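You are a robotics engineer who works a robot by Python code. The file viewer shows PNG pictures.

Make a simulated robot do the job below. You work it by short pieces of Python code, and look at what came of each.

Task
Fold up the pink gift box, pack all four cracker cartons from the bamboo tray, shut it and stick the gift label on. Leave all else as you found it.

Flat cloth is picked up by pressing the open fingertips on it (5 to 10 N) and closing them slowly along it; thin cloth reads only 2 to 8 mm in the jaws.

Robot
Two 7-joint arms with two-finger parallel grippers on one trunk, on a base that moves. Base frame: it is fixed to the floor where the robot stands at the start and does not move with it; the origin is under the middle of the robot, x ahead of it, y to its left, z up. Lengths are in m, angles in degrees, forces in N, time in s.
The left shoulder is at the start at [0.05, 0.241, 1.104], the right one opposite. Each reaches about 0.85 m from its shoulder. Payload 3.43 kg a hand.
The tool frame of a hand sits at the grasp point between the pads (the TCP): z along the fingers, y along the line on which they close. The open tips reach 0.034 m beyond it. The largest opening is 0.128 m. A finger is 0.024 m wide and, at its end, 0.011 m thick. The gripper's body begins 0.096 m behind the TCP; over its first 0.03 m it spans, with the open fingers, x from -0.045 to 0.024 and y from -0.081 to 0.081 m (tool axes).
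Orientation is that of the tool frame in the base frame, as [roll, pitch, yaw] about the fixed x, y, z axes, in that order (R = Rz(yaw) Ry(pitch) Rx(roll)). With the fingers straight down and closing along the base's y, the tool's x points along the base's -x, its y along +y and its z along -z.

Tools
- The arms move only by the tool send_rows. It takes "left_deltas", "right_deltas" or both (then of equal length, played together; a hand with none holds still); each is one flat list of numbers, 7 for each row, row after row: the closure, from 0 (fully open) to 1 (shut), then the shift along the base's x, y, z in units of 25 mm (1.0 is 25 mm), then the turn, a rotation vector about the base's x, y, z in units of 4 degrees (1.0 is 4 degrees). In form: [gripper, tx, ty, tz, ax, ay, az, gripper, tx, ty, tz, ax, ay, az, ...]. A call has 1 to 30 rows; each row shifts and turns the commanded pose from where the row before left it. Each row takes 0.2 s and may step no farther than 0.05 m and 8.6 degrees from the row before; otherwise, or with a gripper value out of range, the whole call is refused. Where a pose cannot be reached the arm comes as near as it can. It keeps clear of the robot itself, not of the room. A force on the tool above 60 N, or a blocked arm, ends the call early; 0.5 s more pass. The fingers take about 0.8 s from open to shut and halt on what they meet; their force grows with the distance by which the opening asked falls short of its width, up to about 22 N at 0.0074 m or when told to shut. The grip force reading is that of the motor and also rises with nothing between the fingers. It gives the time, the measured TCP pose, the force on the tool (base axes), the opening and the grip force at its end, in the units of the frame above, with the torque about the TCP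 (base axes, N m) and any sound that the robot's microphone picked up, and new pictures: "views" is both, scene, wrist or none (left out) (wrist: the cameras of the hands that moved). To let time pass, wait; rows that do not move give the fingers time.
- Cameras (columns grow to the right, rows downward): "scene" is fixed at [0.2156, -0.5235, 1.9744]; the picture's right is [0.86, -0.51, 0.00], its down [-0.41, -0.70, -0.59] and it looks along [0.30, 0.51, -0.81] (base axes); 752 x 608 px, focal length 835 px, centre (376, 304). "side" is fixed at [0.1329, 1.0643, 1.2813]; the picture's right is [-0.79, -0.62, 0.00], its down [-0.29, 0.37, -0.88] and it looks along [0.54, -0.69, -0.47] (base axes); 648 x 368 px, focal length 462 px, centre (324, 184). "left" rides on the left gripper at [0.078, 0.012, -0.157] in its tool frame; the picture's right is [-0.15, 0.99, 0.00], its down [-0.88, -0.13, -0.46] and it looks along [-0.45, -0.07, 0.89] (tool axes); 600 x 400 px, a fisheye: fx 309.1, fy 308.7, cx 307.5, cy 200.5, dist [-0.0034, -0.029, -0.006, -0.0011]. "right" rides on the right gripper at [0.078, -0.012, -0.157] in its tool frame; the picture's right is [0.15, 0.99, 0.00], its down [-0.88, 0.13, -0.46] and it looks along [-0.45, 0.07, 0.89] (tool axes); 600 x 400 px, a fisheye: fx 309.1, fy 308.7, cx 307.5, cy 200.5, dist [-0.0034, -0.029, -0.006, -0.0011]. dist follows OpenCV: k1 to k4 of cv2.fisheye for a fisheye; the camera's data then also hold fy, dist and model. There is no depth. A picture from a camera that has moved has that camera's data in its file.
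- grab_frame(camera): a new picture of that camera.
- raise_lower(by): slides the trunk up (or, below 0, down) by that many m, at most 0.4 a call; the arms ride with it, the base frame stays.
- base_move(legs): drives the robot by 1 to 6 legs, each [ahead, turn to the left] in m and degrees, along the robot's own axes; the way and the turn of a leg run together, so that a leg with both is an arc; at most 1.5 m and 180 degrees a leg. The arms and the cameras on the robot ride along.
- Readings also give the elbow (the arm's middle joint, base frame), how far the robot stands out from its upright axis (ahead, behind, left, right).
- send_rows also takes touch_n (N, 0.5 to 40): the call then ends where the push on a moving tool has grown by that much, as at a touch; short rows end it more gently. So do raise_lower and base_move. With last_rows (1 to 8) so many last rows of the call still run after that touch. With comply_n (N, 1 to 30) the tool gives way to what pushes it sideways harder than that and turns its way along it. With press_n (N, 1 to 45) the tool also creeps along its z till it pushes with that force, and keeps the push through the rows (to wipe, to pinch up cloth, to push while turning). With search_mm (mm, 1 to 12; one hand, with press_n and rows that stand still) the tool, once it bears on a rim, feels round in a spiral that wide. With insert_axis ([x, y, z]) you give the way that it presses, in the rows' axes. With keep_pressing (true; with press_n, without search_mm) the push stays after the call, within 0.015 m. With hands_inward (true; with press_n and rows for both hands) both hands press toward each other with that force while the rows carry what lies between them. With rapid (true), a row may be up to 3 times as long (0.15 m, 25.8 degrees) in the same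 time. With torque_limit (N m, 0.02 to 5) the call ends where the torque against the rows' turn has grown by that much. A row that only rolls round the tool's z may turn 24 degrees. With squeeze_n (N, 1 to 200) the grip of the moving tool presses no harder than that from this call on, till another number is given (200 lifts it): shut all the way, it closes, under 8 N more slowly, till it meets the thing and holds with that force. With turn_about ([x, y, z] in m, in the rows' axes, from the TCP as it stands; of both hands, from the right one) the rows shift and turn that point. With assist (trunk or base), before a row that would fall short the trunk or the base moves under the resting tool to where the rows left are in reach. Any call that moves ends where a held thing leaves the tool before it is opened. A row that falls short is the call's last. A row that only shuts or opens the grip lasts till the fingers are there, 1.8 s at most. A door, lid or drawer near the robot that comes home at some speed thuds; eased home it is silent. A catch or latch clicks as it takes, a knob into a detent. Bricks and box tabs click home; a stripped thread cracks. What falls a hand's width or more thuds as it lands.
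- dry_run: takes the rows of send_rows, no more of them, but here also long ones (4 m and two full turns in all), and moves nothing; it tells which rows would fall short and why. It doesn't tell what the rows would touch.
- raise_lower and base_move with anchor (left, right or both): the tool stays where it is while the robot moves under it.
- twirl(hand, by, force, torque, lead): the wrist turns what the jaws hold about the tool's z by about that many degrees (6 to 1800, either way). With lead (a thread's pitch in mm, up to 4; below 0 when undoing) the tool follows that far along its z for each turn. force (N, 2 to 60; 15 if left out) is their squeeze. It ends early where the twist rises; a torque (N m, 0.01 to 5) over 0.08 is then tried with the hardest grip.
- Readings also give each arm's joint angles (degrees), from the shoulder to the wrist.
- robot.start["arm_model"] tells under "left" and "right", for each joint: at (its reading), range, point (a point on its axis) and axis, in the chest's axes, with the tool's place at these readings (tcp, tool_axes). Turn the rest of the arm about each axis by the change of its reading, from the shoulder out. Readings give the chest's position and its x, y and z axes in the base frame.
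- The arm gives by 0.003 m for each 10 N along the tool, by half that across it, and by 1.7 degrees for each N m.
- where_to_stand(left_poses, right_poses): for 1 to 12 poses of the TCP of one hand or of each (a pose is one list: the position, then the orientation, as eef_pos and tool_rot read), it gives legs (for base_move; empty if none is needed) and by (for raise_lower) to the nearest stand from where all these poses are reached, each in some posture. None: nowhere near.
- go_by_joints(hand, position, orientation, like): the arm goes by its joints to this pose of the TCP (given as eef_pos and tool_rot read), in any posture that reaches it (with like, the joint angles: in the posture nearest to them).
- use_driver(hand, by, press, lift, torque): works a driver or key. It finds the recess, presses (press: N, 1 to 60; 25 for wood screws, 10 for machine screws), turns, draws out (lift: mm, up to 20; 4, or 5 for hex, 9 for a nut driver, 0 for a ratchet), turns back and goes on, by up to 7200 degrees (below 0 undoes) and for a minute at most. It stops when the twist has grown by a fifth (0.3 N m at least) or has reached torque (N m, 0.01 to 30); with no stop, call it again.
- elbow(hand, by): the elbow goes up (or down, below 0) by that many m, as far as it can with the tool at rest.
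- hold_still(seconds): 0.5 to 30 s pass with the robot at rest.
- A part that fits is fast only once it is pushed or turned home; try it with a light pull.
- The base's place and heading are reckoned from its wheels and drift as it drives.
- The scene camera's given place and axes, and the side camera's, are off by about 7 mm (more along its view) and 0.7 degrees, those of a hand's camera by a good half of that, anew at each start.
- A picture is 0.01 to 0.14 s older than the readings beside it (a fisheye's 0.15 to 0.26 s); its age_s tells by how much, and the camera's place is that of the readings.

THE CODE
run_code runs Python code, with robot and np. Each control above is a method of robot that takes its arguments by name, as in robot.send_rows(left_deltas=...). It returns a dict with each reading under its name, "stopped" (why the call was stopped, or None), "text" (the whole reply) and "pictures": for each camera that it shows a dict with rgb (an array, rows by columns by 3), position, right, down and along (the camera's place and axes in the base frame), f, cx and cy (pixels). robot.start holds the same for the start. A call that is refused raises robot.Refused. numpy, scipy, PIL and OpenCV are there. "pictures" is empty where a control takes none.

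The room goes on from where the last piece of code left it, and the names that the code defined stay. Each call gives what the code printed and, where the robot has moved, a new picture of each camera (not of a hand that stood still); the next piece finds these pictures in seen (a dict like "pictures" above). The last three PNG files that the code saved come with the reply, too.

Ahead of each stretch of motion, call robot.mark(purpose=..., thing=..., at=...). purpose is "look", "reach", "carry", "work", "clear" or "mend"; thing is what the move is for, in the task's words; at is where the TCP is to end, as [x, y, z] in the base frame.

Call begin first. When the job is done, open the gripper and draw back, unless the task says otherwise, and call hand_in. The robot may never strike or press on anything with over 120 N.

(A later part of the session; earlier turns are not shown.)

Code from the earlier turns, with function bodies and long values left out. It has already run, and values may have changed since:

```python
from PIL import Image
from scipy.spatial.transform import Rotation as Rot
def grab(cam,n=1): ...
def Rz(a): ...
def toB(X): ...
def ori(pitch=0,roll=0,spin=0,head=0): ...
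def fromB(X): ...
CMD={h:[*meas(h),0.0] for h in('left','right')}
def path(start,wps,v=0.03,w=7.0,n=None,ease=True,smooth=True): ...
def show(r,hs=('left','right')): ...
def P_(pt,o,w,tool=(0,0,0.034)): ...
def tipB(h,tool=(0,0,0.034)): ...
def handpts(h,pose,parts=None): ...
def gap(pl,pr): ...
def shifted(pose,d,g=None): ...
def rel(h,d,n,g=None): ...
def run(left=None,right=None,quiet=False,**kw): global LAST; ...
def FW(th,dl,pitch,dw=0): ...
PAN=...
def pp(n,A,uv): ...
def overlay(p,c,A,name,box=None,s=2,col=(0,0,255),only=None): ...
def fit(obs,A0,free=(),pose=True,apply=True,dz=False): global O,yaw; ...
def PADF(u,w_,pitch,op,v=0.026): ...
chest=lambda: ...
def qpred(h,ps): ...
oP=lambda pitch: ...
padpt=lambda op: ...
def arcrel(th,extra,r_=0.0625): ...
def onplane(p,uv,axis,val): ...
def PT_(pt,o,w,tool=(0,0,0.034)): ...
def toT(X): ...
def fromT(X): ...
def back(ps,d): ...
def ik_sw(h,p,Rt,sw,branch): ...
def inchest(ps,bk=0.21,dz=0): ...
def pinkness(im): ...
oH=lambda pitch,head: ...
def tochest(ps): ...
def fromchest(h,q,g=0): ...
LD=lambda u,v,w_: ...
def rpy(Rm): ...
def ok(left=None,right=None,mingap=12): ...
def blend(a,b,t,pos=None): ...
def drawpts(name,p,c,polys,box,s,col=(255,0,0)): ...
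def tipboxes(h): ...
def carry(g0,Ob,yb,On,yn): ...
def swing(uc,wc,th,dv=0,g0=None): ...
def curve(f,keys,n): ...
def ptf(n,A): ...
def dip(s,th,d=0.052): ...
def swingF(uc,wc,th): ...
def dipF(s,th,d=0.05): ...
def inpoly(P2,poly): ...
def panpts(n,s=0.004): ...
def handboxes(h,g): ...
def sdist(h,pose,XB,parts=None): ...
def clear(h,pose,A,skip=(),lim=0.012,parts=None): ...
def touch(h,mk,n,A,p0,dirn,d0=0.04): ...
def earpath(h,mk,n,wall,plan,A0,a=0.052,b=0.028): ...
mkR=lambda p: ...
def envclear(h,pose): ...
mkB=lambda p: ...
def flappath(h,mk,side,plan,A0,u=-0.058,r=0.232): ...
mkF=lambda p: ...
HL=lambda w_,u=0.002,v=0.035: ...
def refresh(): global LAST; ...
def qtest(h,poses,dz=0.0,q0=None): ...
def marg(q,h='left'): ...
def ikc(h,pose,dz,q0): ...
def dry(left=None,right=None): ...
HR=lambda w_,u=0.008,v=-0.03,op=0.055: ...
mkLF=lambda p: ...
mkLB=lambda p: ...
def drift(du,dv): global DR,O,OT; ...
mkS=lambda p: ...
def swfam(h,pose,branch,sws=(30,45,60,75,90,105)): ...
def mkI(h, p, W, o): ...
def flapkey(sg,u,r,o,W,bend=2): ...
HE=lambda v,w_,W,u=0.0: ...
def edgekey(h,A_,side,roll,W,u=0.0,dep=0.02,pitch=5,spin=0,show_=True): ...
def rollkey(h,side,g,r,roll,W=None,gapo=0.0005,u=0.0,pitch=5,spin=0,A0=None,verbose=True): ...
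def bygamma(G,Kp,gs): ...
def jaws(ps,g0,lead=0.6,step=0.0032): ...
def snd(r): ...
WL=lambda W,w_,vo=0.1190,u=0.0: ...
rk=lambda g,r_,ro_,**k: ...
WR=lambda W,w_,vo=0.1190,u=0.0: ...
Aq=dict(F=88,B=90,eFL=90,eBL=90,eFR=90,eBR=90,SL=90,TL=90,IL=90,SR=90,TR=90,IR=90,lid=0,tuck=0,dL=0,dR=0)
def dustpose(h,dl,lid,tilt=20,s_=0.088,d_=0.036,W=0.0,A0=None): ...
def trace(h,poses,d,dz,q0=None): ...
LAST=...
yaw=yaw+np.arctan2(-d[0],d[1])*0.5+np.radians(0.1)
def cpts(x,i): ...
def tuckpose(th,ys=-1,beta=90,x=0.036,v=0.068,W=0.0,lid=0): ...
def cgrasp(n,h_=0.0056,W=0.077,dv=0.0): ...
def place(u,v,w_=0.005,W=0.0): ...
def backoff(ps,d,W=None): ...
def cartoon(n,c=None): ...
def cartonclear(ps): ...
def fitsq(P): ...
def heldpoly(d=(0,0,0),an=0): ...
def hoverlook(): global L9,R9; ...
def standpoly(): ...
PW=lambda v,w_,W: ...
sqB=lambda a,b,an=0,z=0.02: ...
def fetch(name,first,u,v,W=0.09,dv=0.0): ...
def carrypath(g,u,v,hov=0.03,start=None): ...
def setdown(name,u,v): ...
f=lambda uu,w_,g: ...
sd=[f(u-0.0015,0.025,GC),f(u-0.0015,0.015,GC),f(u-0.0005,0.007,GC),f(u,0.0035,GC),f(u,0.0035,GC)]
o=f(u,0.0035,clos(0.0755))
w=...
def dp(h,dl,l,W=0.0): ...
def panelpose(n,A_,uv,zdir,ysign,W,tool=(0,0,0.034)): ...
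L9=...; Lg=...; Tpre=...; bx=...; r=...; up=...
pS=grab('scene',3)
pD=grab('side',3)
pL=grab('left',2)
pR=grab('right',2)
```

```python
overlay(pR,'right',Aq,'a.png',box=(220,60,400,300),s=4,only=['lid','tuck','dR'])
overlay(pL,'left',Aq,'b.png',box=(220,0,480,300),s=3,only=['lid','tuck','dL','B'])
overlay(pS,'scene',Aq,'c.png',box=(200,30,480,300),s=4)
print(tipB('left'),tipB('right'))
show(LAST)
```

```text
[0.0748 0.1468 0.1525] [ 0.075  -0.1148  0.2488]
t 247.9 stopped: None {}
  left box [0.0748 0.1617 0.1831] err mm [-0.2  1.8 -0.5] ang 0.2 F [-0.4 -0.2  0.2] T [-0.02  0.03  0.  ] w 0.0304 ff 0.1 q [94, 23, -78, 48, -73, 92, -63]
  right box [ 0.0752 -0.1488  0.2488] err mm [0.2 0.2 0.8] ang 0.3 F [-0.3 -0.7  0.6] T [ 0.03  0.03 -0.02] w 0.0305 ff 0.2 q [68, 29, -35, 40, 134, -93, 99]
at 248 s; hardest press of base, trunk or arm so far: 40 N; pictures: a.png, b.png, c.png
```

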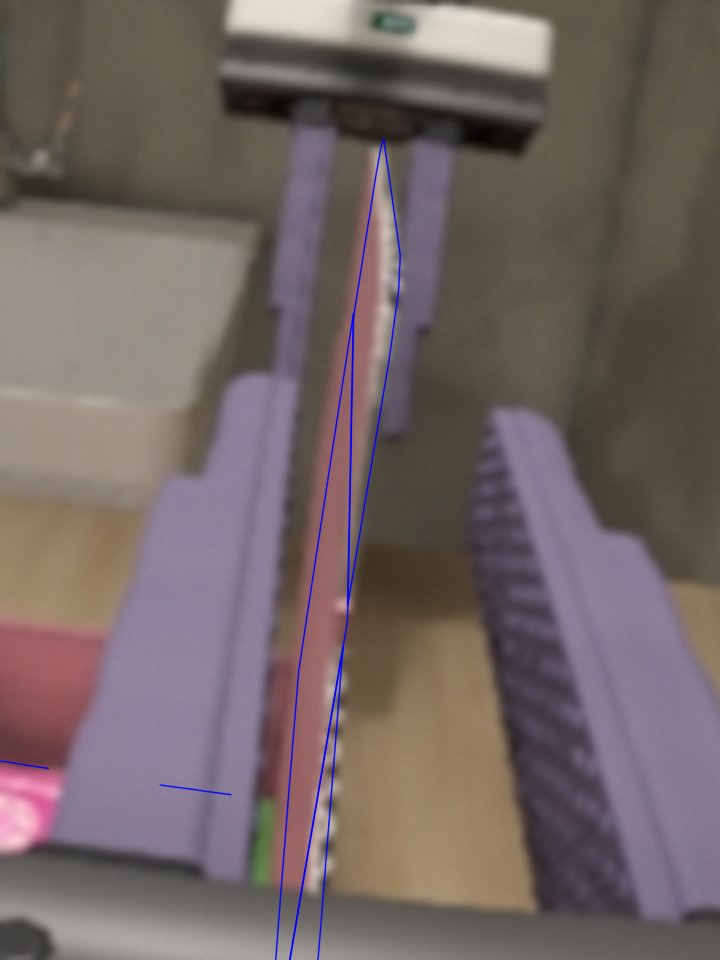

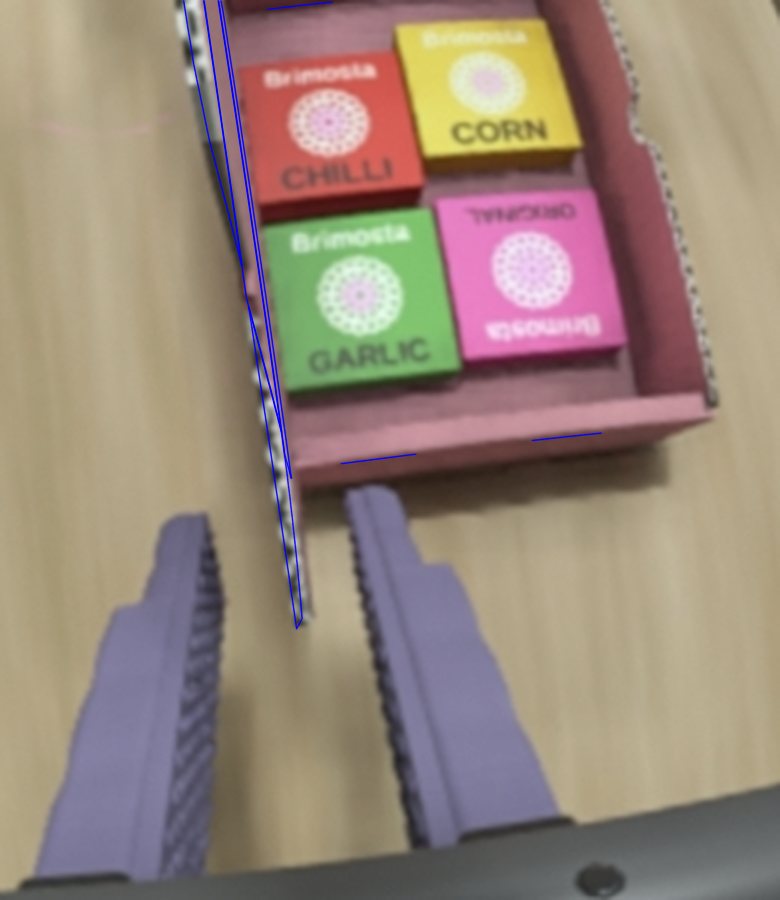

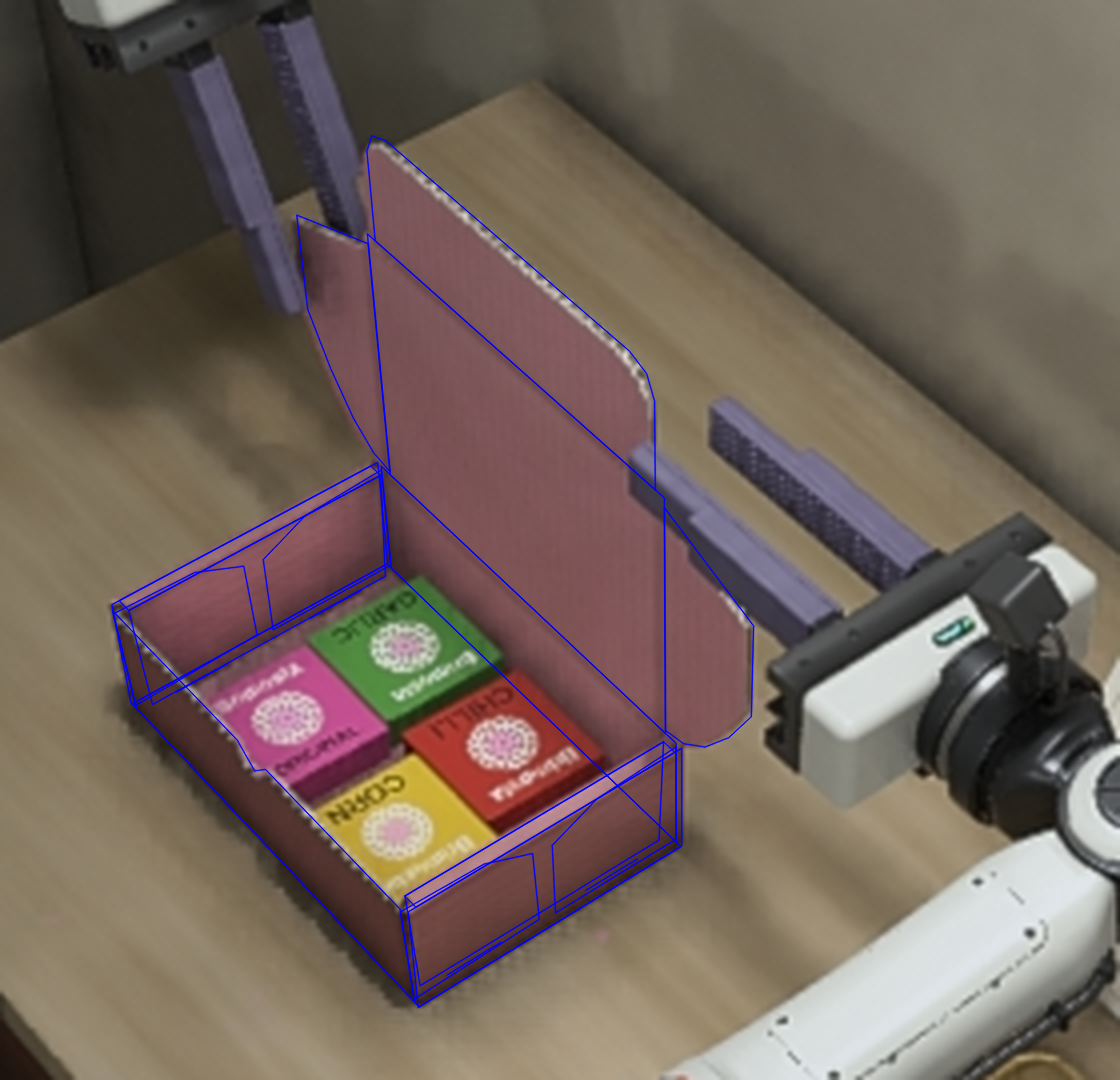

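```python
Rr=[tuckpose(0,v=v,W=W) for v,W in [(0.108,.03),(0.094,.03),(0.080,.03),(0.070,.024),(0.068,.016),(0.068,.008),(0.068,0.0),(0.068,0.0),(0.068,0.0)]]
Ll=[dp('left',0,0,W) for W in [.03,.03,.03,.024,.016,.008,0,0,0]]
if ok(Ll,Rr):
    robot.mark(purpose='reach',thing='pink gift box (tuck flap and left dust flap of the lid)',at=Rr[-1][0].round(4).tolist())
    r=run(Ll,Rr,squeeze_n=200); print(snd(r))
```

```text
rows 9 min gap 217 | every row is in reach
t 250.1 stopped: None {}
  left box [0.0746 0.1618 0.1831] err mm [-0.4  1.9 -0.5] ang 0.2 F [-1.6 -0.7 -0.7] T [-0.    0.05 -0.07] w 0.0017 ff 22.4 q [94, 23, -78, 48, -73, 91, -63]
  right box [ 0.0768 -0.0996  0.2477] err mm [ 1.8  2.4 -0.3] ang 0.3 F [0.3 1.  0. ] T [-0.04  0.02 -0.14] w 0.002 ff 21.9 q [66, 27, -37, 46, 135, -85, 101]
[]
at 250 s; hardest press of base, trunk or arm so far: 40 N; pictures: scene, right, left, side
```

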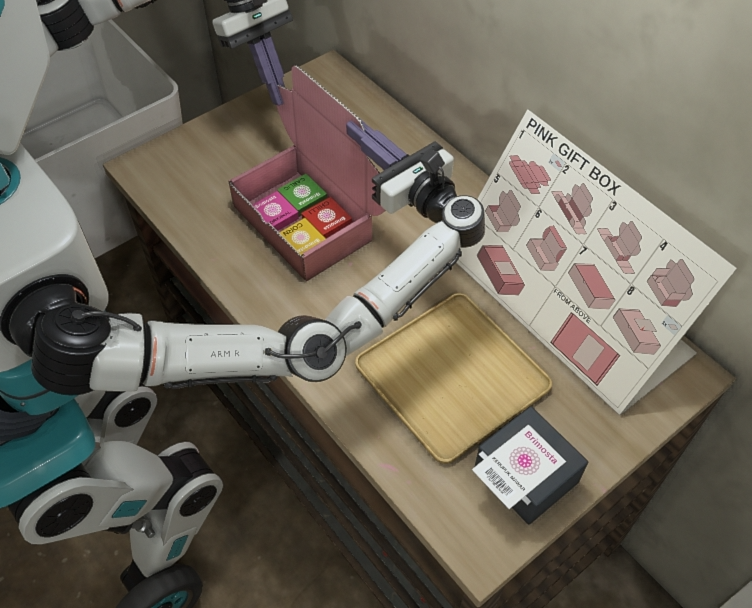

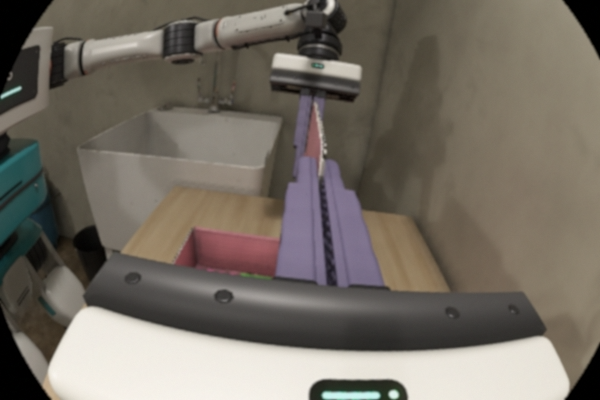

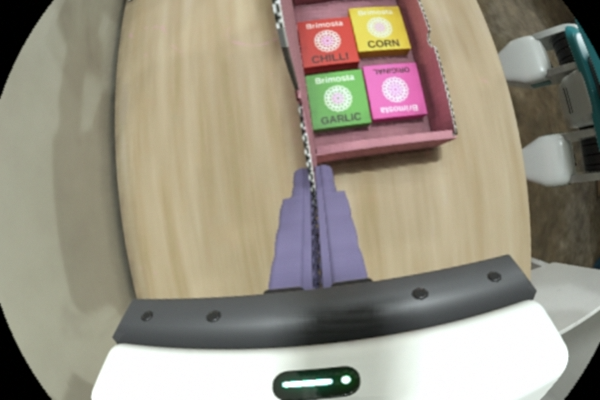

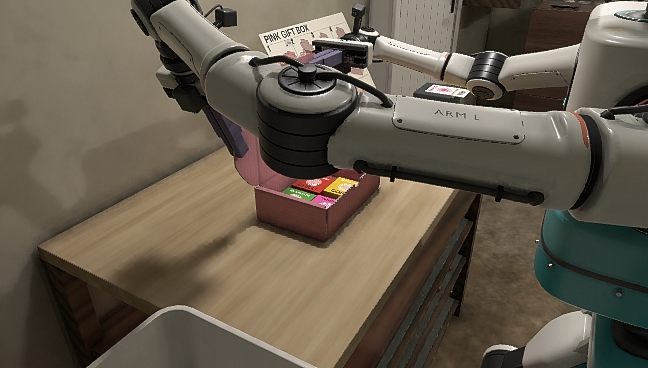

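```python
ths=[3,9,17,25,33,41,49,57,65,73,81,89,97,105,112,118,123,126,126]
Rr=[tuckpose(t) for t in ths]
print([clear('right',tuckpose(t),dict(Aq,tuck=t),skip=('tuck',)) for t in (90,110,126)])
if ok(None,Rr):
    robot.mark(purpose='work',thing='pink gift box (crease the tuck flap)',at=Rr[-1][0].round(4).tolist())
    r=run(None,Rr); print(snd(r))
```

```text
[{}, {}, {'lid': (10, 'f-r'), 'dR': (10, 'f-r')}]
rows 19 min gap 204 | every row is in reach
t 254.2 stopped: None {}
  left box [0.0752 0.1616 0.1831] err mm [ 0.2  1.7 -0.5] ang 0.5 F [ 0.1 -2.3 -0.3] T [ 0.  -0.2  0. ] w 0.0017 ff 22.4 q [94, 23, -78, 49, -73, 91, -63]
  right box [ 0.0454 -0.1004  0.1915] err mm [0.3 1.6 0.2] ang 0.5 F [-0.4  2.6  2.3] T [0.18 0.1  0.  ] w 0.002 ff 22.4 q [50, 24, -19, 58, 120, -87, -22]
[]
at 254 s; hardest press of base, trunk or arm so far: 40 N; pictures: scene, right, side
```

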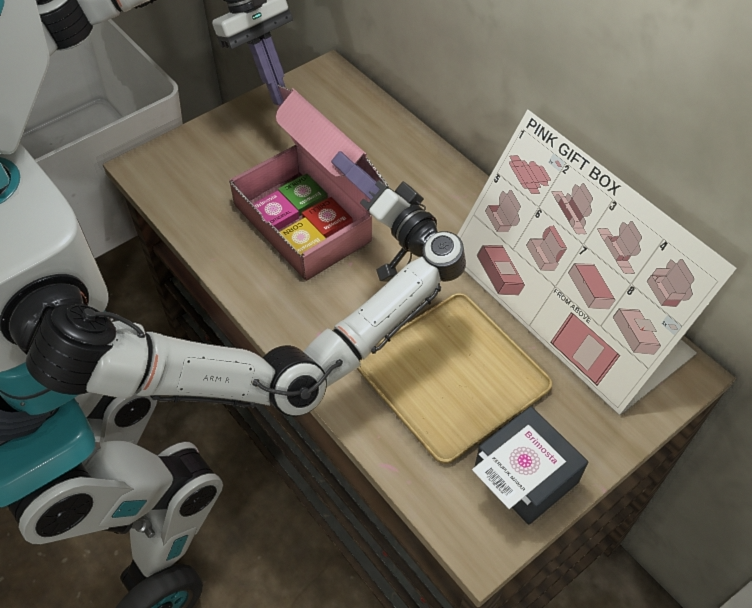

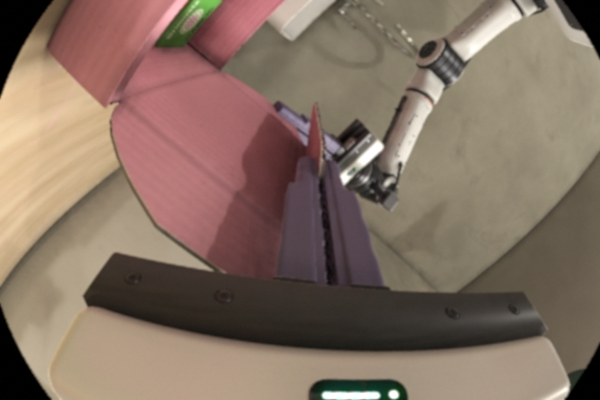

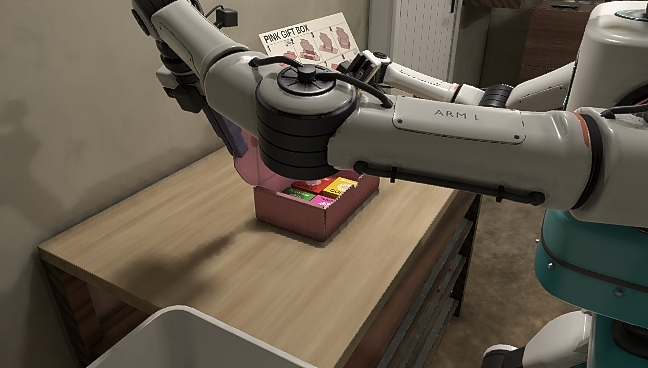

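```python
R1=[tuckpose(t,W=W) for t,W in [(122,0),(114,0),(106,0),(98,0),(90,0),(83,0.006),(78,0.016),(76,0.028)]]
R1+=[tuckpose(76,v=v,W=W) for v,W in [(0.074,0.036),(0.090,0.036),(0.112,0.036)]]
bo=backoff(dp('right',0,0),0.055,0.03)
print('bo tip',toB(bo[0]+bo[1][:,2]*0.034))
a=R1[-1]
def tipof(ps): return toB(ps[0]+ps[1][:,2]*0.034)
def posetip(tip,Rm,g): return (fromB(tip)-Rm[:,2]*0.034,Rm,g)
def mixo(t):  # roll 90->26, spin -14->90
    return ori(0,90+(26-90)*t,-14+104*t)
print(np.abs(Rz(yaw)@mixo(0)-a[1]).max(),np.abs(Rz(yaw)@mixo(1)-bo[1]).max())
from scipy.interpolate import CubicSpline, PchipInterpolator
ts=np.array([0,0.12,0.45,0.8,1.0]); tips=np.array([tipof(a),[0.040,-0.135,0.224],[0.052,-0.165,0.232],[0.071,-0.174,0.224],tipof(bo)])
sp=PchipInterpolator(ts,tips)
n=15
R2=[P_(sp(t),mixo(t),0.036) for t in np.linspace(0,1,n+1)[1:]]
At=dict(Aq,tuck=64)
for ps in R1[-3:]+R2: print(tipof(ps).round(3),clear('right',ps,At,lim=0.02),envclear('right',ps))
print([round(np.degrees(Rot.from_matrix(b[1]@a_[1].T).magnitude()),1) for a_,b in zip([CMD['right']]+R1+R2,R1+R2)])
ok(None,R1+R2)
```

```text
bo tip [ 0.075  -0.1691  0.2024]
2.0723116117054162e-16 1.942890293094024e-16
[ 0.04  -0.074  0.221] {'tuck': (5, 'f+')} {}
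[ 0.04  -0.09   0.221] {'tuck': (5, 'f+')} {}
[ 0.04  -0.112  0.221] {'tuck': (14, 'f+')} {}
[ 0.04  -0.126  0.223] {} {}
[ 0.04  -0.137  0.224] {} {}
[ 0.041 -0.145  0.226] {} {}
[ 0.044 -0.152  0.228] {} {}
[ 0.047 -0.158  0.23 ] {} {}
[ 0.05  -0.163  0.232] {} {}
[ 0.053 -0.166  0.232] {} {}
[ 0.056 -0.168  0.231] {} {}
[ 0.061 -0.171  0.23 ] {} {}
[ 0.065 -0.172  0.229] {} {}
[ 0.068 -0.174  0.227] {} {}
[ 0.071 -0.174  0.224] {} {}
[ 0.073 -0.173  0.219] {} {}
[ 0.074 -0.172  0.212] {} {}
[ 0.075 -0.169  0.202] {} {}
[np.float64(4.0), np.float64(8.0), np.float64(8.0), np.float64(8.0), np.float64(8.0), np.float64(7.0), np.float64(5.0), np.float64(2.0), np.float64(0.0), np.float64(0.0), np.float64(0.0), np.float64(8.1), np.float64(8.1), np.float64(8.1), np.float64(8.1), np.float64(8.1), np.float64(8.1), np.float64(8.1), np.float64(8.1), np.float64(8.1), np.float64(8.1), np.float64(8.1), np.float64(8.1), np.float64(8.1), np.float64(8.1), np.float64(8.1)]
rows 26 min gap 204 | every row is in reach
at 254 s; hardest press of base, trunk or arm so far: 40 N; pictures: scene, side
```

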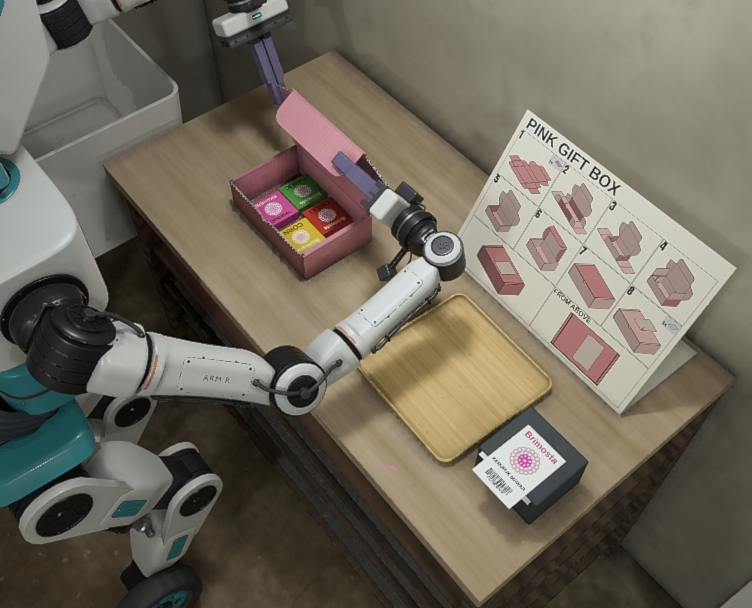

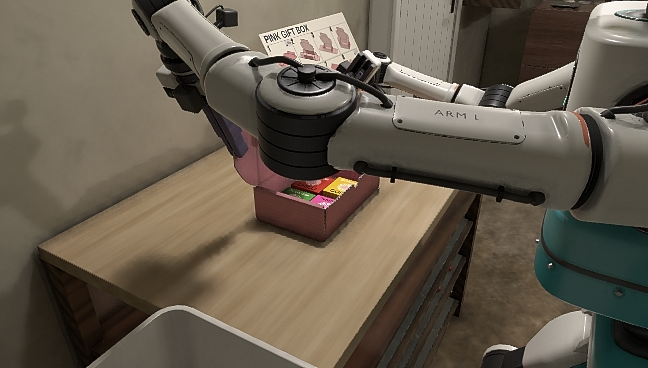

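```python
R1a=[tuckpose(t,W=W) for t,W in [(122,0),(114,0),(106,0),(98,0),(90,0),(82,0.0),(77,0.012),(76,0.028)]]
robot.mark(purpose='clear',thing='pink gift box (tuck flap)',at=R1a[-1][0].round(4).tolist())
r=run(None,R1a); print(snd(r))
if not r['stopped']:
    Rb=R1[-3:]+R2+[R2[-1]]
    robot.mark(purpose='reach',thing='pink gift box (right dust flap)',at=dp('right',0,0)[0].round(4).tolist())
    r=run(None,Rb); print(snd(r), toT(r['right_elbow']).round(2))
pS=grab('scene',2); pR=grab('right',2)
overlay(pR,'right',At,'a.png',box=(150,0,450,300),s=3,only=['lid','tuck','dR','B'])
overlay(pS,'scene',At,'c.png',box=(200,30,480,300),s=4,only=['lid','tuck','dR','dL','B','F','SR'])
```

```text
t 256.3 stopped: None {}
  left box [0.075  0.1619 0.1831] err mm [ 0.   2.  -0.5] ang 0.3 F [ 0.8 -0.9 -0.6] T [-0.06 -0.03  0.03] w 0.0017 ff 22.4 q [94, 23, -78, 49, -73, 91, -63]
  right box [ 0.0398 -0.1011  0.2206] err mm [ 0.1  0.9 -0.6] ang 0.7 F [-0.9  0.3  0.1] T [ 0.01 -0.03 -0.02] w 0.028 ff 0.0 q [52, 28, -25, 62, 126, -83, 31]
[]
t 260.4 stopped: None {}
  left box [0.075  0.1621 0.1831] err mm [-0.   2.2 -0.5] ang 0.3 F [ 0.8 -0.1  0. ] T [-0.12  0.01  0.04] w 0.0017 ff 22.0 q [94, 23, -78, 48, -73, 91, -63]
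  right box [ 0.0764 -0.184   0.2324] err mm [ 1.4  0.  -0.6] ang 0.2 F [ 1.  -0.3  0.5] T [ 0.02 -0.02 -0.02] w 0.0361 ff 0.0 q [90, 24, -48, 44, 84, -109, -66]
[] [-0.16 -0.4   0.31]
at 260 s; hardest press of base, trunk or arm so far: 40 N; pictures: scene, right, side, a.png, c.png
```

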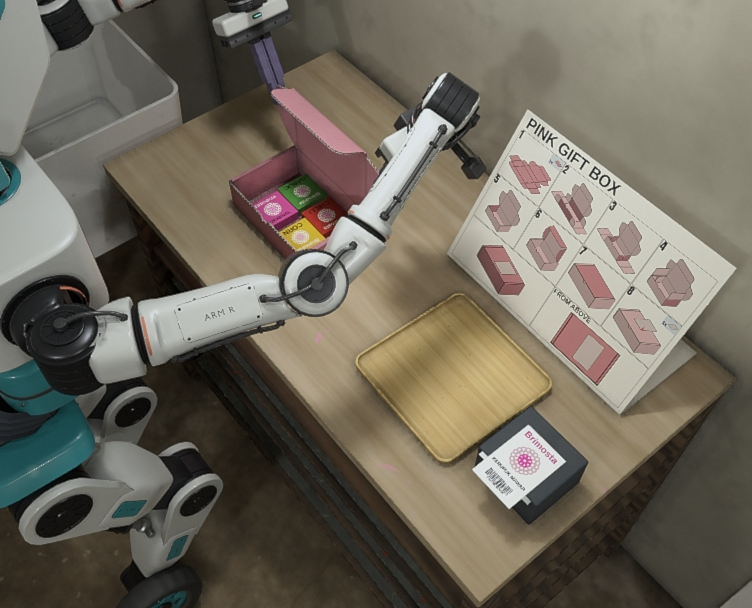

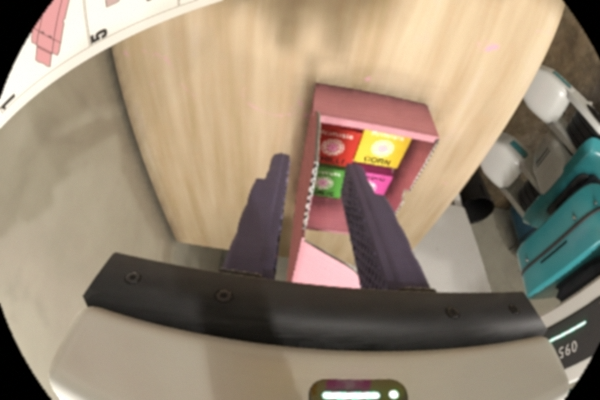

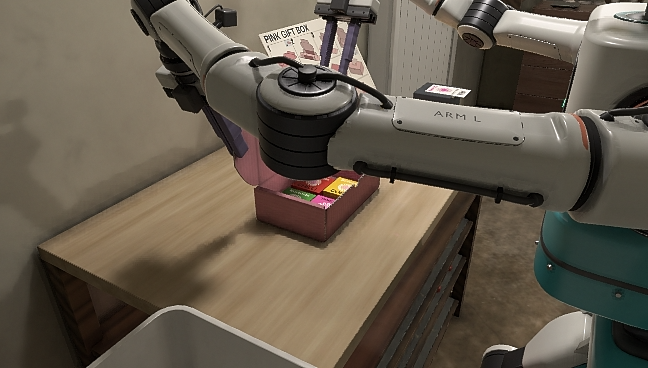

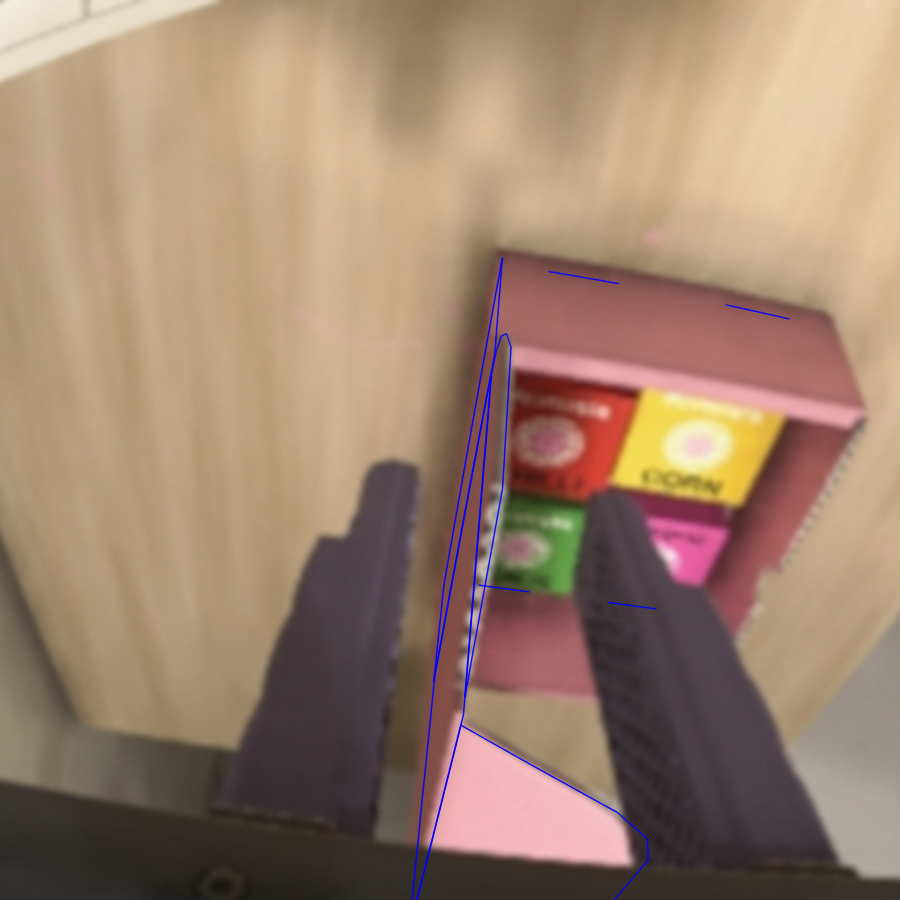

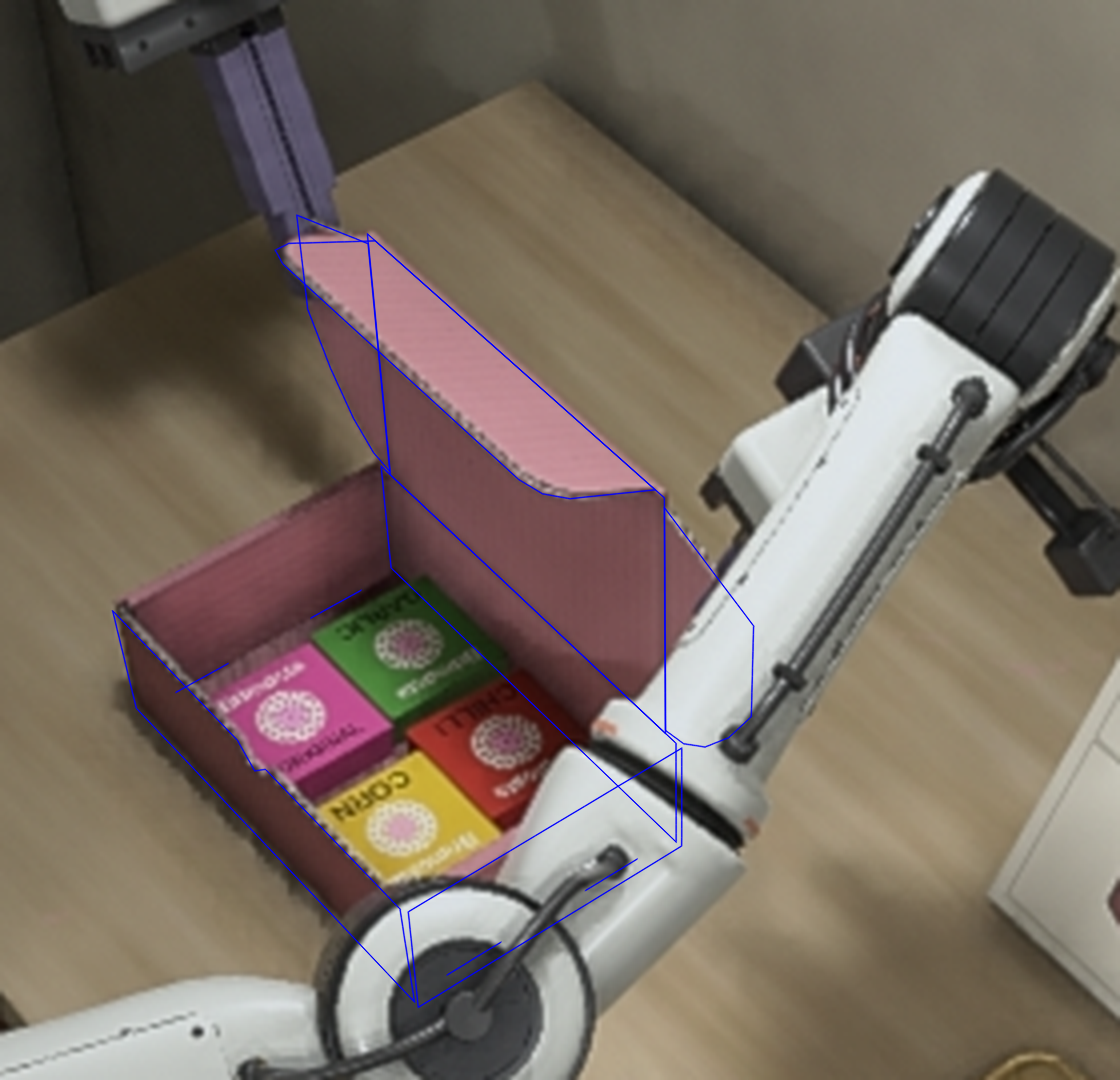

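```python
Aq['tuck']=64
seq=[(0,0),(20,0),(40,0),(60,0),(80,0),(95,0),(95,10),(94,20),(92,30),(91,40),(90,46)]
for dl,l in seq:
    A_=dict(Aq,dL=dl,dR=dl,lid=l)
    print(dl,l,clear('left',dp('left',dl,l),A_,skip=('dL',),lim=0.015),clear('right',dp('right',dl,l),A_,skip=('dR',),lim=0.015),gap([dp('left',dl,l)],[dp('right',dl,l)]),tipof(dp('left',dl,l)).round(3))
print('left'); trace('left',[dp('left',*s) for s in seq],0,0)
print('right'); trace('right',[dp('right',*s) for s in seq],0,0)
print(toT(LAST['left_elbow']))
```

```text
0 0 {} {} [268] [0.075 0.145 0.153]
20 0 {} {} [258] [0.061 0.143 0.153]
40 0 {} {} [239] [0.049 0.136 0.153]
60 0 {} {} [170] [0.04  0.125 0.153]
80 0 {} {} [107] [0.035 0.112 0.153]
95 0 {'tuck': (9, 'f+r')} {'tuck': (9, 'f+r')} [54] [0.035 0.102 0.153]
95 10 {'tuck': (9, 'f+r')} {'tuck': (9, 'f+r')} [54] [0.02  0.102 0.145]
94 20 {'tuck': (10, 'f+r')} {'tuck': (10, 'f+r')} [59] [0.008 0.103 0.134]
92 30 {'tuck': (11, 'f+r')} {'tuck': (11, 'f+r')} [69] [-0.003  0.104  0.122]
91 40 {'tuck': (11, 'f+r')} {'tuck': (11, 'f+r')} [74] [-0.011  0.105  0.107]
90 46 {'tuck': (12, 'f+r')} {'tuck': (12, 'f+r')} [79] [-0.014  0.106  0.098]
left
    [100, 24, -91, 49, -62, 87, -64] err 0.0 marg 28 elbow [-0.2   0.37  0.35]
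    [101, 34, -92, 71, -68, 75, -34] err 0.0 marg 40 elbow [-0.23  0.42  0.36]
    [101, 38, -89, 86, -81, 72, -2] err 0.0 marg 43 elbow [-0.24  0.44  0.35]
    [103, 36, -92, 94, -91, 72, 30] err 0.0 marg 43 elbow [-0.24  0.43  0.36]
    [108, 29, -97, 96, -96, 76, 58] err 0.0 marg 39 elbow [-0.22  0.4   0.39]
    [111, 22, -101, 93, -96, 79, 76] err 0.0 marg 36 elbow [-0.22  0.36  0.41]
    [111, 25, -103, 107, -109, 78, 89] err 0.0 marg 37 elbow [-0.22  0.38  0.4 ]
    [112, 26, -109, 119, -124, 78, 103] err 0.0 marg 25 elbow [-0.22  0.38  0.4 ]
    [112, 23, -118, 127, -140, 81, 117] err 0.0 marg 17 elbow [-0.22  0.37  0.41]
    [112, 16, -129, 130, -154, 88, 132] err 0.0 marg 10 elbow [-0.21  0.33  0.4 ]
    [112, 9, -137, 130, -160, 94, 142] err 0.0 marg 4 elbow [-0.2  0.3  0.4]
right
    [91, 28, -69, 51, 101, -96, -64] err 0.0 marg 19 elbow [-0.2  -0.35  0.31]
    [93, 39, -77, 73, 103, -83, -35] err 0.0 marg 32 elbow [-0.23 -0.4   0.32]
    [99, 44, -87, 88, 99, -74, -5] err 0.0 marg 41 elbow [-0.25 -0.42  0.34]
    [102, 43, -90, 97, 89, -74, 26] err 0.0 marg 41 elbow [-0.25 -0.42  0.36]
    [107, 37, -96, 100, 83, -77, 55] err 0.0 marg 38 elbow [-0.23 -0.39  0.38]
    [111, 30, -101, 98, 83, -80, 74] err 0.0 marg 35 elbow [-0.22 -0.36  0.4 ]
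    [109, 34, -101, 112, 69, -80, 86] err 0.0 marg 32 elbow [-0.23 -0.38  0.39]
    [105, 36, -102, 123, 52, -82, 97] err 0.0 marg 21 elbow [-0.23 -0.39  0.37]
    [98, 38, -105, 131, 32, -87, 104] err 0.0 marg 13 elbow [-0.23 -0.39  0.33]
    [86, 38, -106, 135, 10, -95, 105] err 0.0 marg 9 elbow [-0.23 -0.4   0.28]
    [72, 40, -102, 135, -7, -96, 98] err 0.0 marg 9 elbow [-0.24 -0.4   0.22]
[-0.1612  0.291   0.3307]
at 260 s; hardest press of base, trunk or arm so far: 40 N; pictures: none, as the robot has not moved
```

```python
d0=dp('right',0,0)
Rr=[backoff(d0,d,W) for d,W in [(0.047,.036),(0.031,.030),(0.015,.024),(0.004,.016),(0,.008),(0,0),(0,0),(0,0)]]
if ok(None,Rr):
    robot.mark(purpose='reach',thing='pink gift box (right dust flap)',at=d0[0].round(4).tolist())
    r=run(None,Rr); print(snd(r))
```

```text
rows 8 min gap 268 | every row is in reach
t 262.9 stopped: None {}
  left box [0.075  0.1621 0.1831] err mm [-0.   2.2 -0.5] ang 0.3 F [-0.8  0.4  0.6] T [-0.01 -0.05  0.04] w 0.0017 ff 21.4 q [94, 23, -78, 49, -73, 91, -63]
  right box [ 0.0738 -0.1598  0.182 ] err mm [-1.2  0.1 -1.6] ang 0.5 F [ 0.8  0.1 -0.6] T [-0.01  0.03 -0.02] w 0.0022 ff 21.5 q [83, 25, -50, 52, 85, -103, -63]
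[]
at 263 s; hardest press of base, trunk or arm so far: 40 N; pictures: scene, right, side
```

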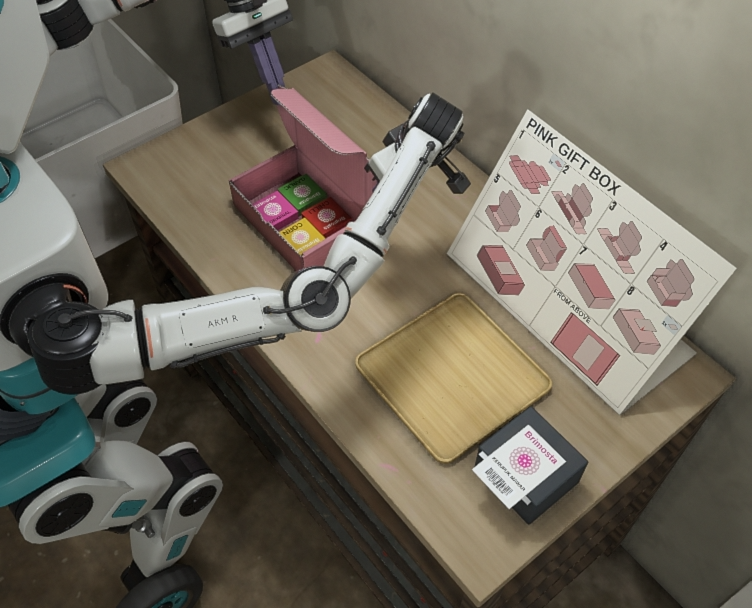

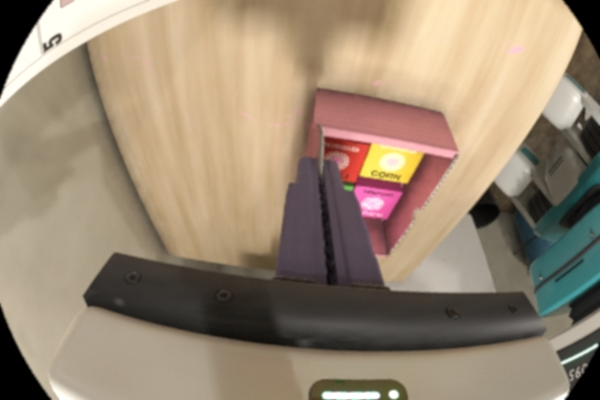

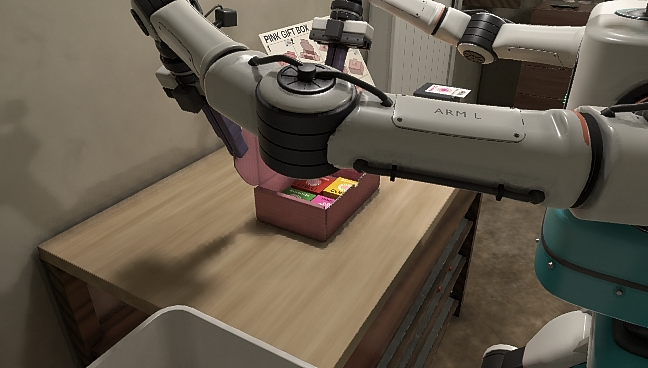

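```python
dls=[3,9,17,25,33,41,49,57,65,73,81,88,93,95,95]
Ll=[dp('left',d,0) for d in dls]; Rr=[dp('right',d,0) for d in dls]
if ok(Ll,Rr):
    robot.mark(purpose='work',thing='pink gift box (fold both dust flaps in)',at=Rr[-1][0].round(4).tolist())
    r=run(Ll,Rr); print(snd(r),toT(r['left_elbow']).round(2),toT(r['right_elbow']).round(2))
    A1=dict(Aq,dL=95,dR=95)
    pL=grab('left',2); pR=grab('right',2)
    overlay(pR,'right',A1,'a.png',box=(100,0,550,300),s=3,only=['lid','dL','dR','B','IR','IL','F'])
    overlay(pL,'left',A1,'b.png',box=(100,0,550,300),s=3,only=['lid','dL','dR','B','IR','IL','F'])
```

```text
rows 15 min gap 54 | every row is in reach
t 266.2 stopped: None {}
  left box [0.019  0.1005 0.1836] err mm [-0.7 -0.2 -0. ] ang 0.2 F [ 0.8 -3.9 -0.2] T [ 0.02  0.01 -0.31] w 0.0017 ff 21.9 q [103, 23, -91, 93, -103, 86, 74]
  right box [ 0.0189 -0.1003  0.1833] err mm [-0.8  0.4 -0.3] ang 0.4 F [ 1.2  4.1 -0.2] T [0.09 0.02 0.26] w 0.002 ff 21.8 q [84, 27, -66, 98, 61, -103, 67]
[] [-0.17  0.29  0.37] [-0.16 -0.42  0.29]
at 266 s; hardest press of base, trunk or arm so far: 40 N; pictures: scene, right, left, side, a.png, b.png
```

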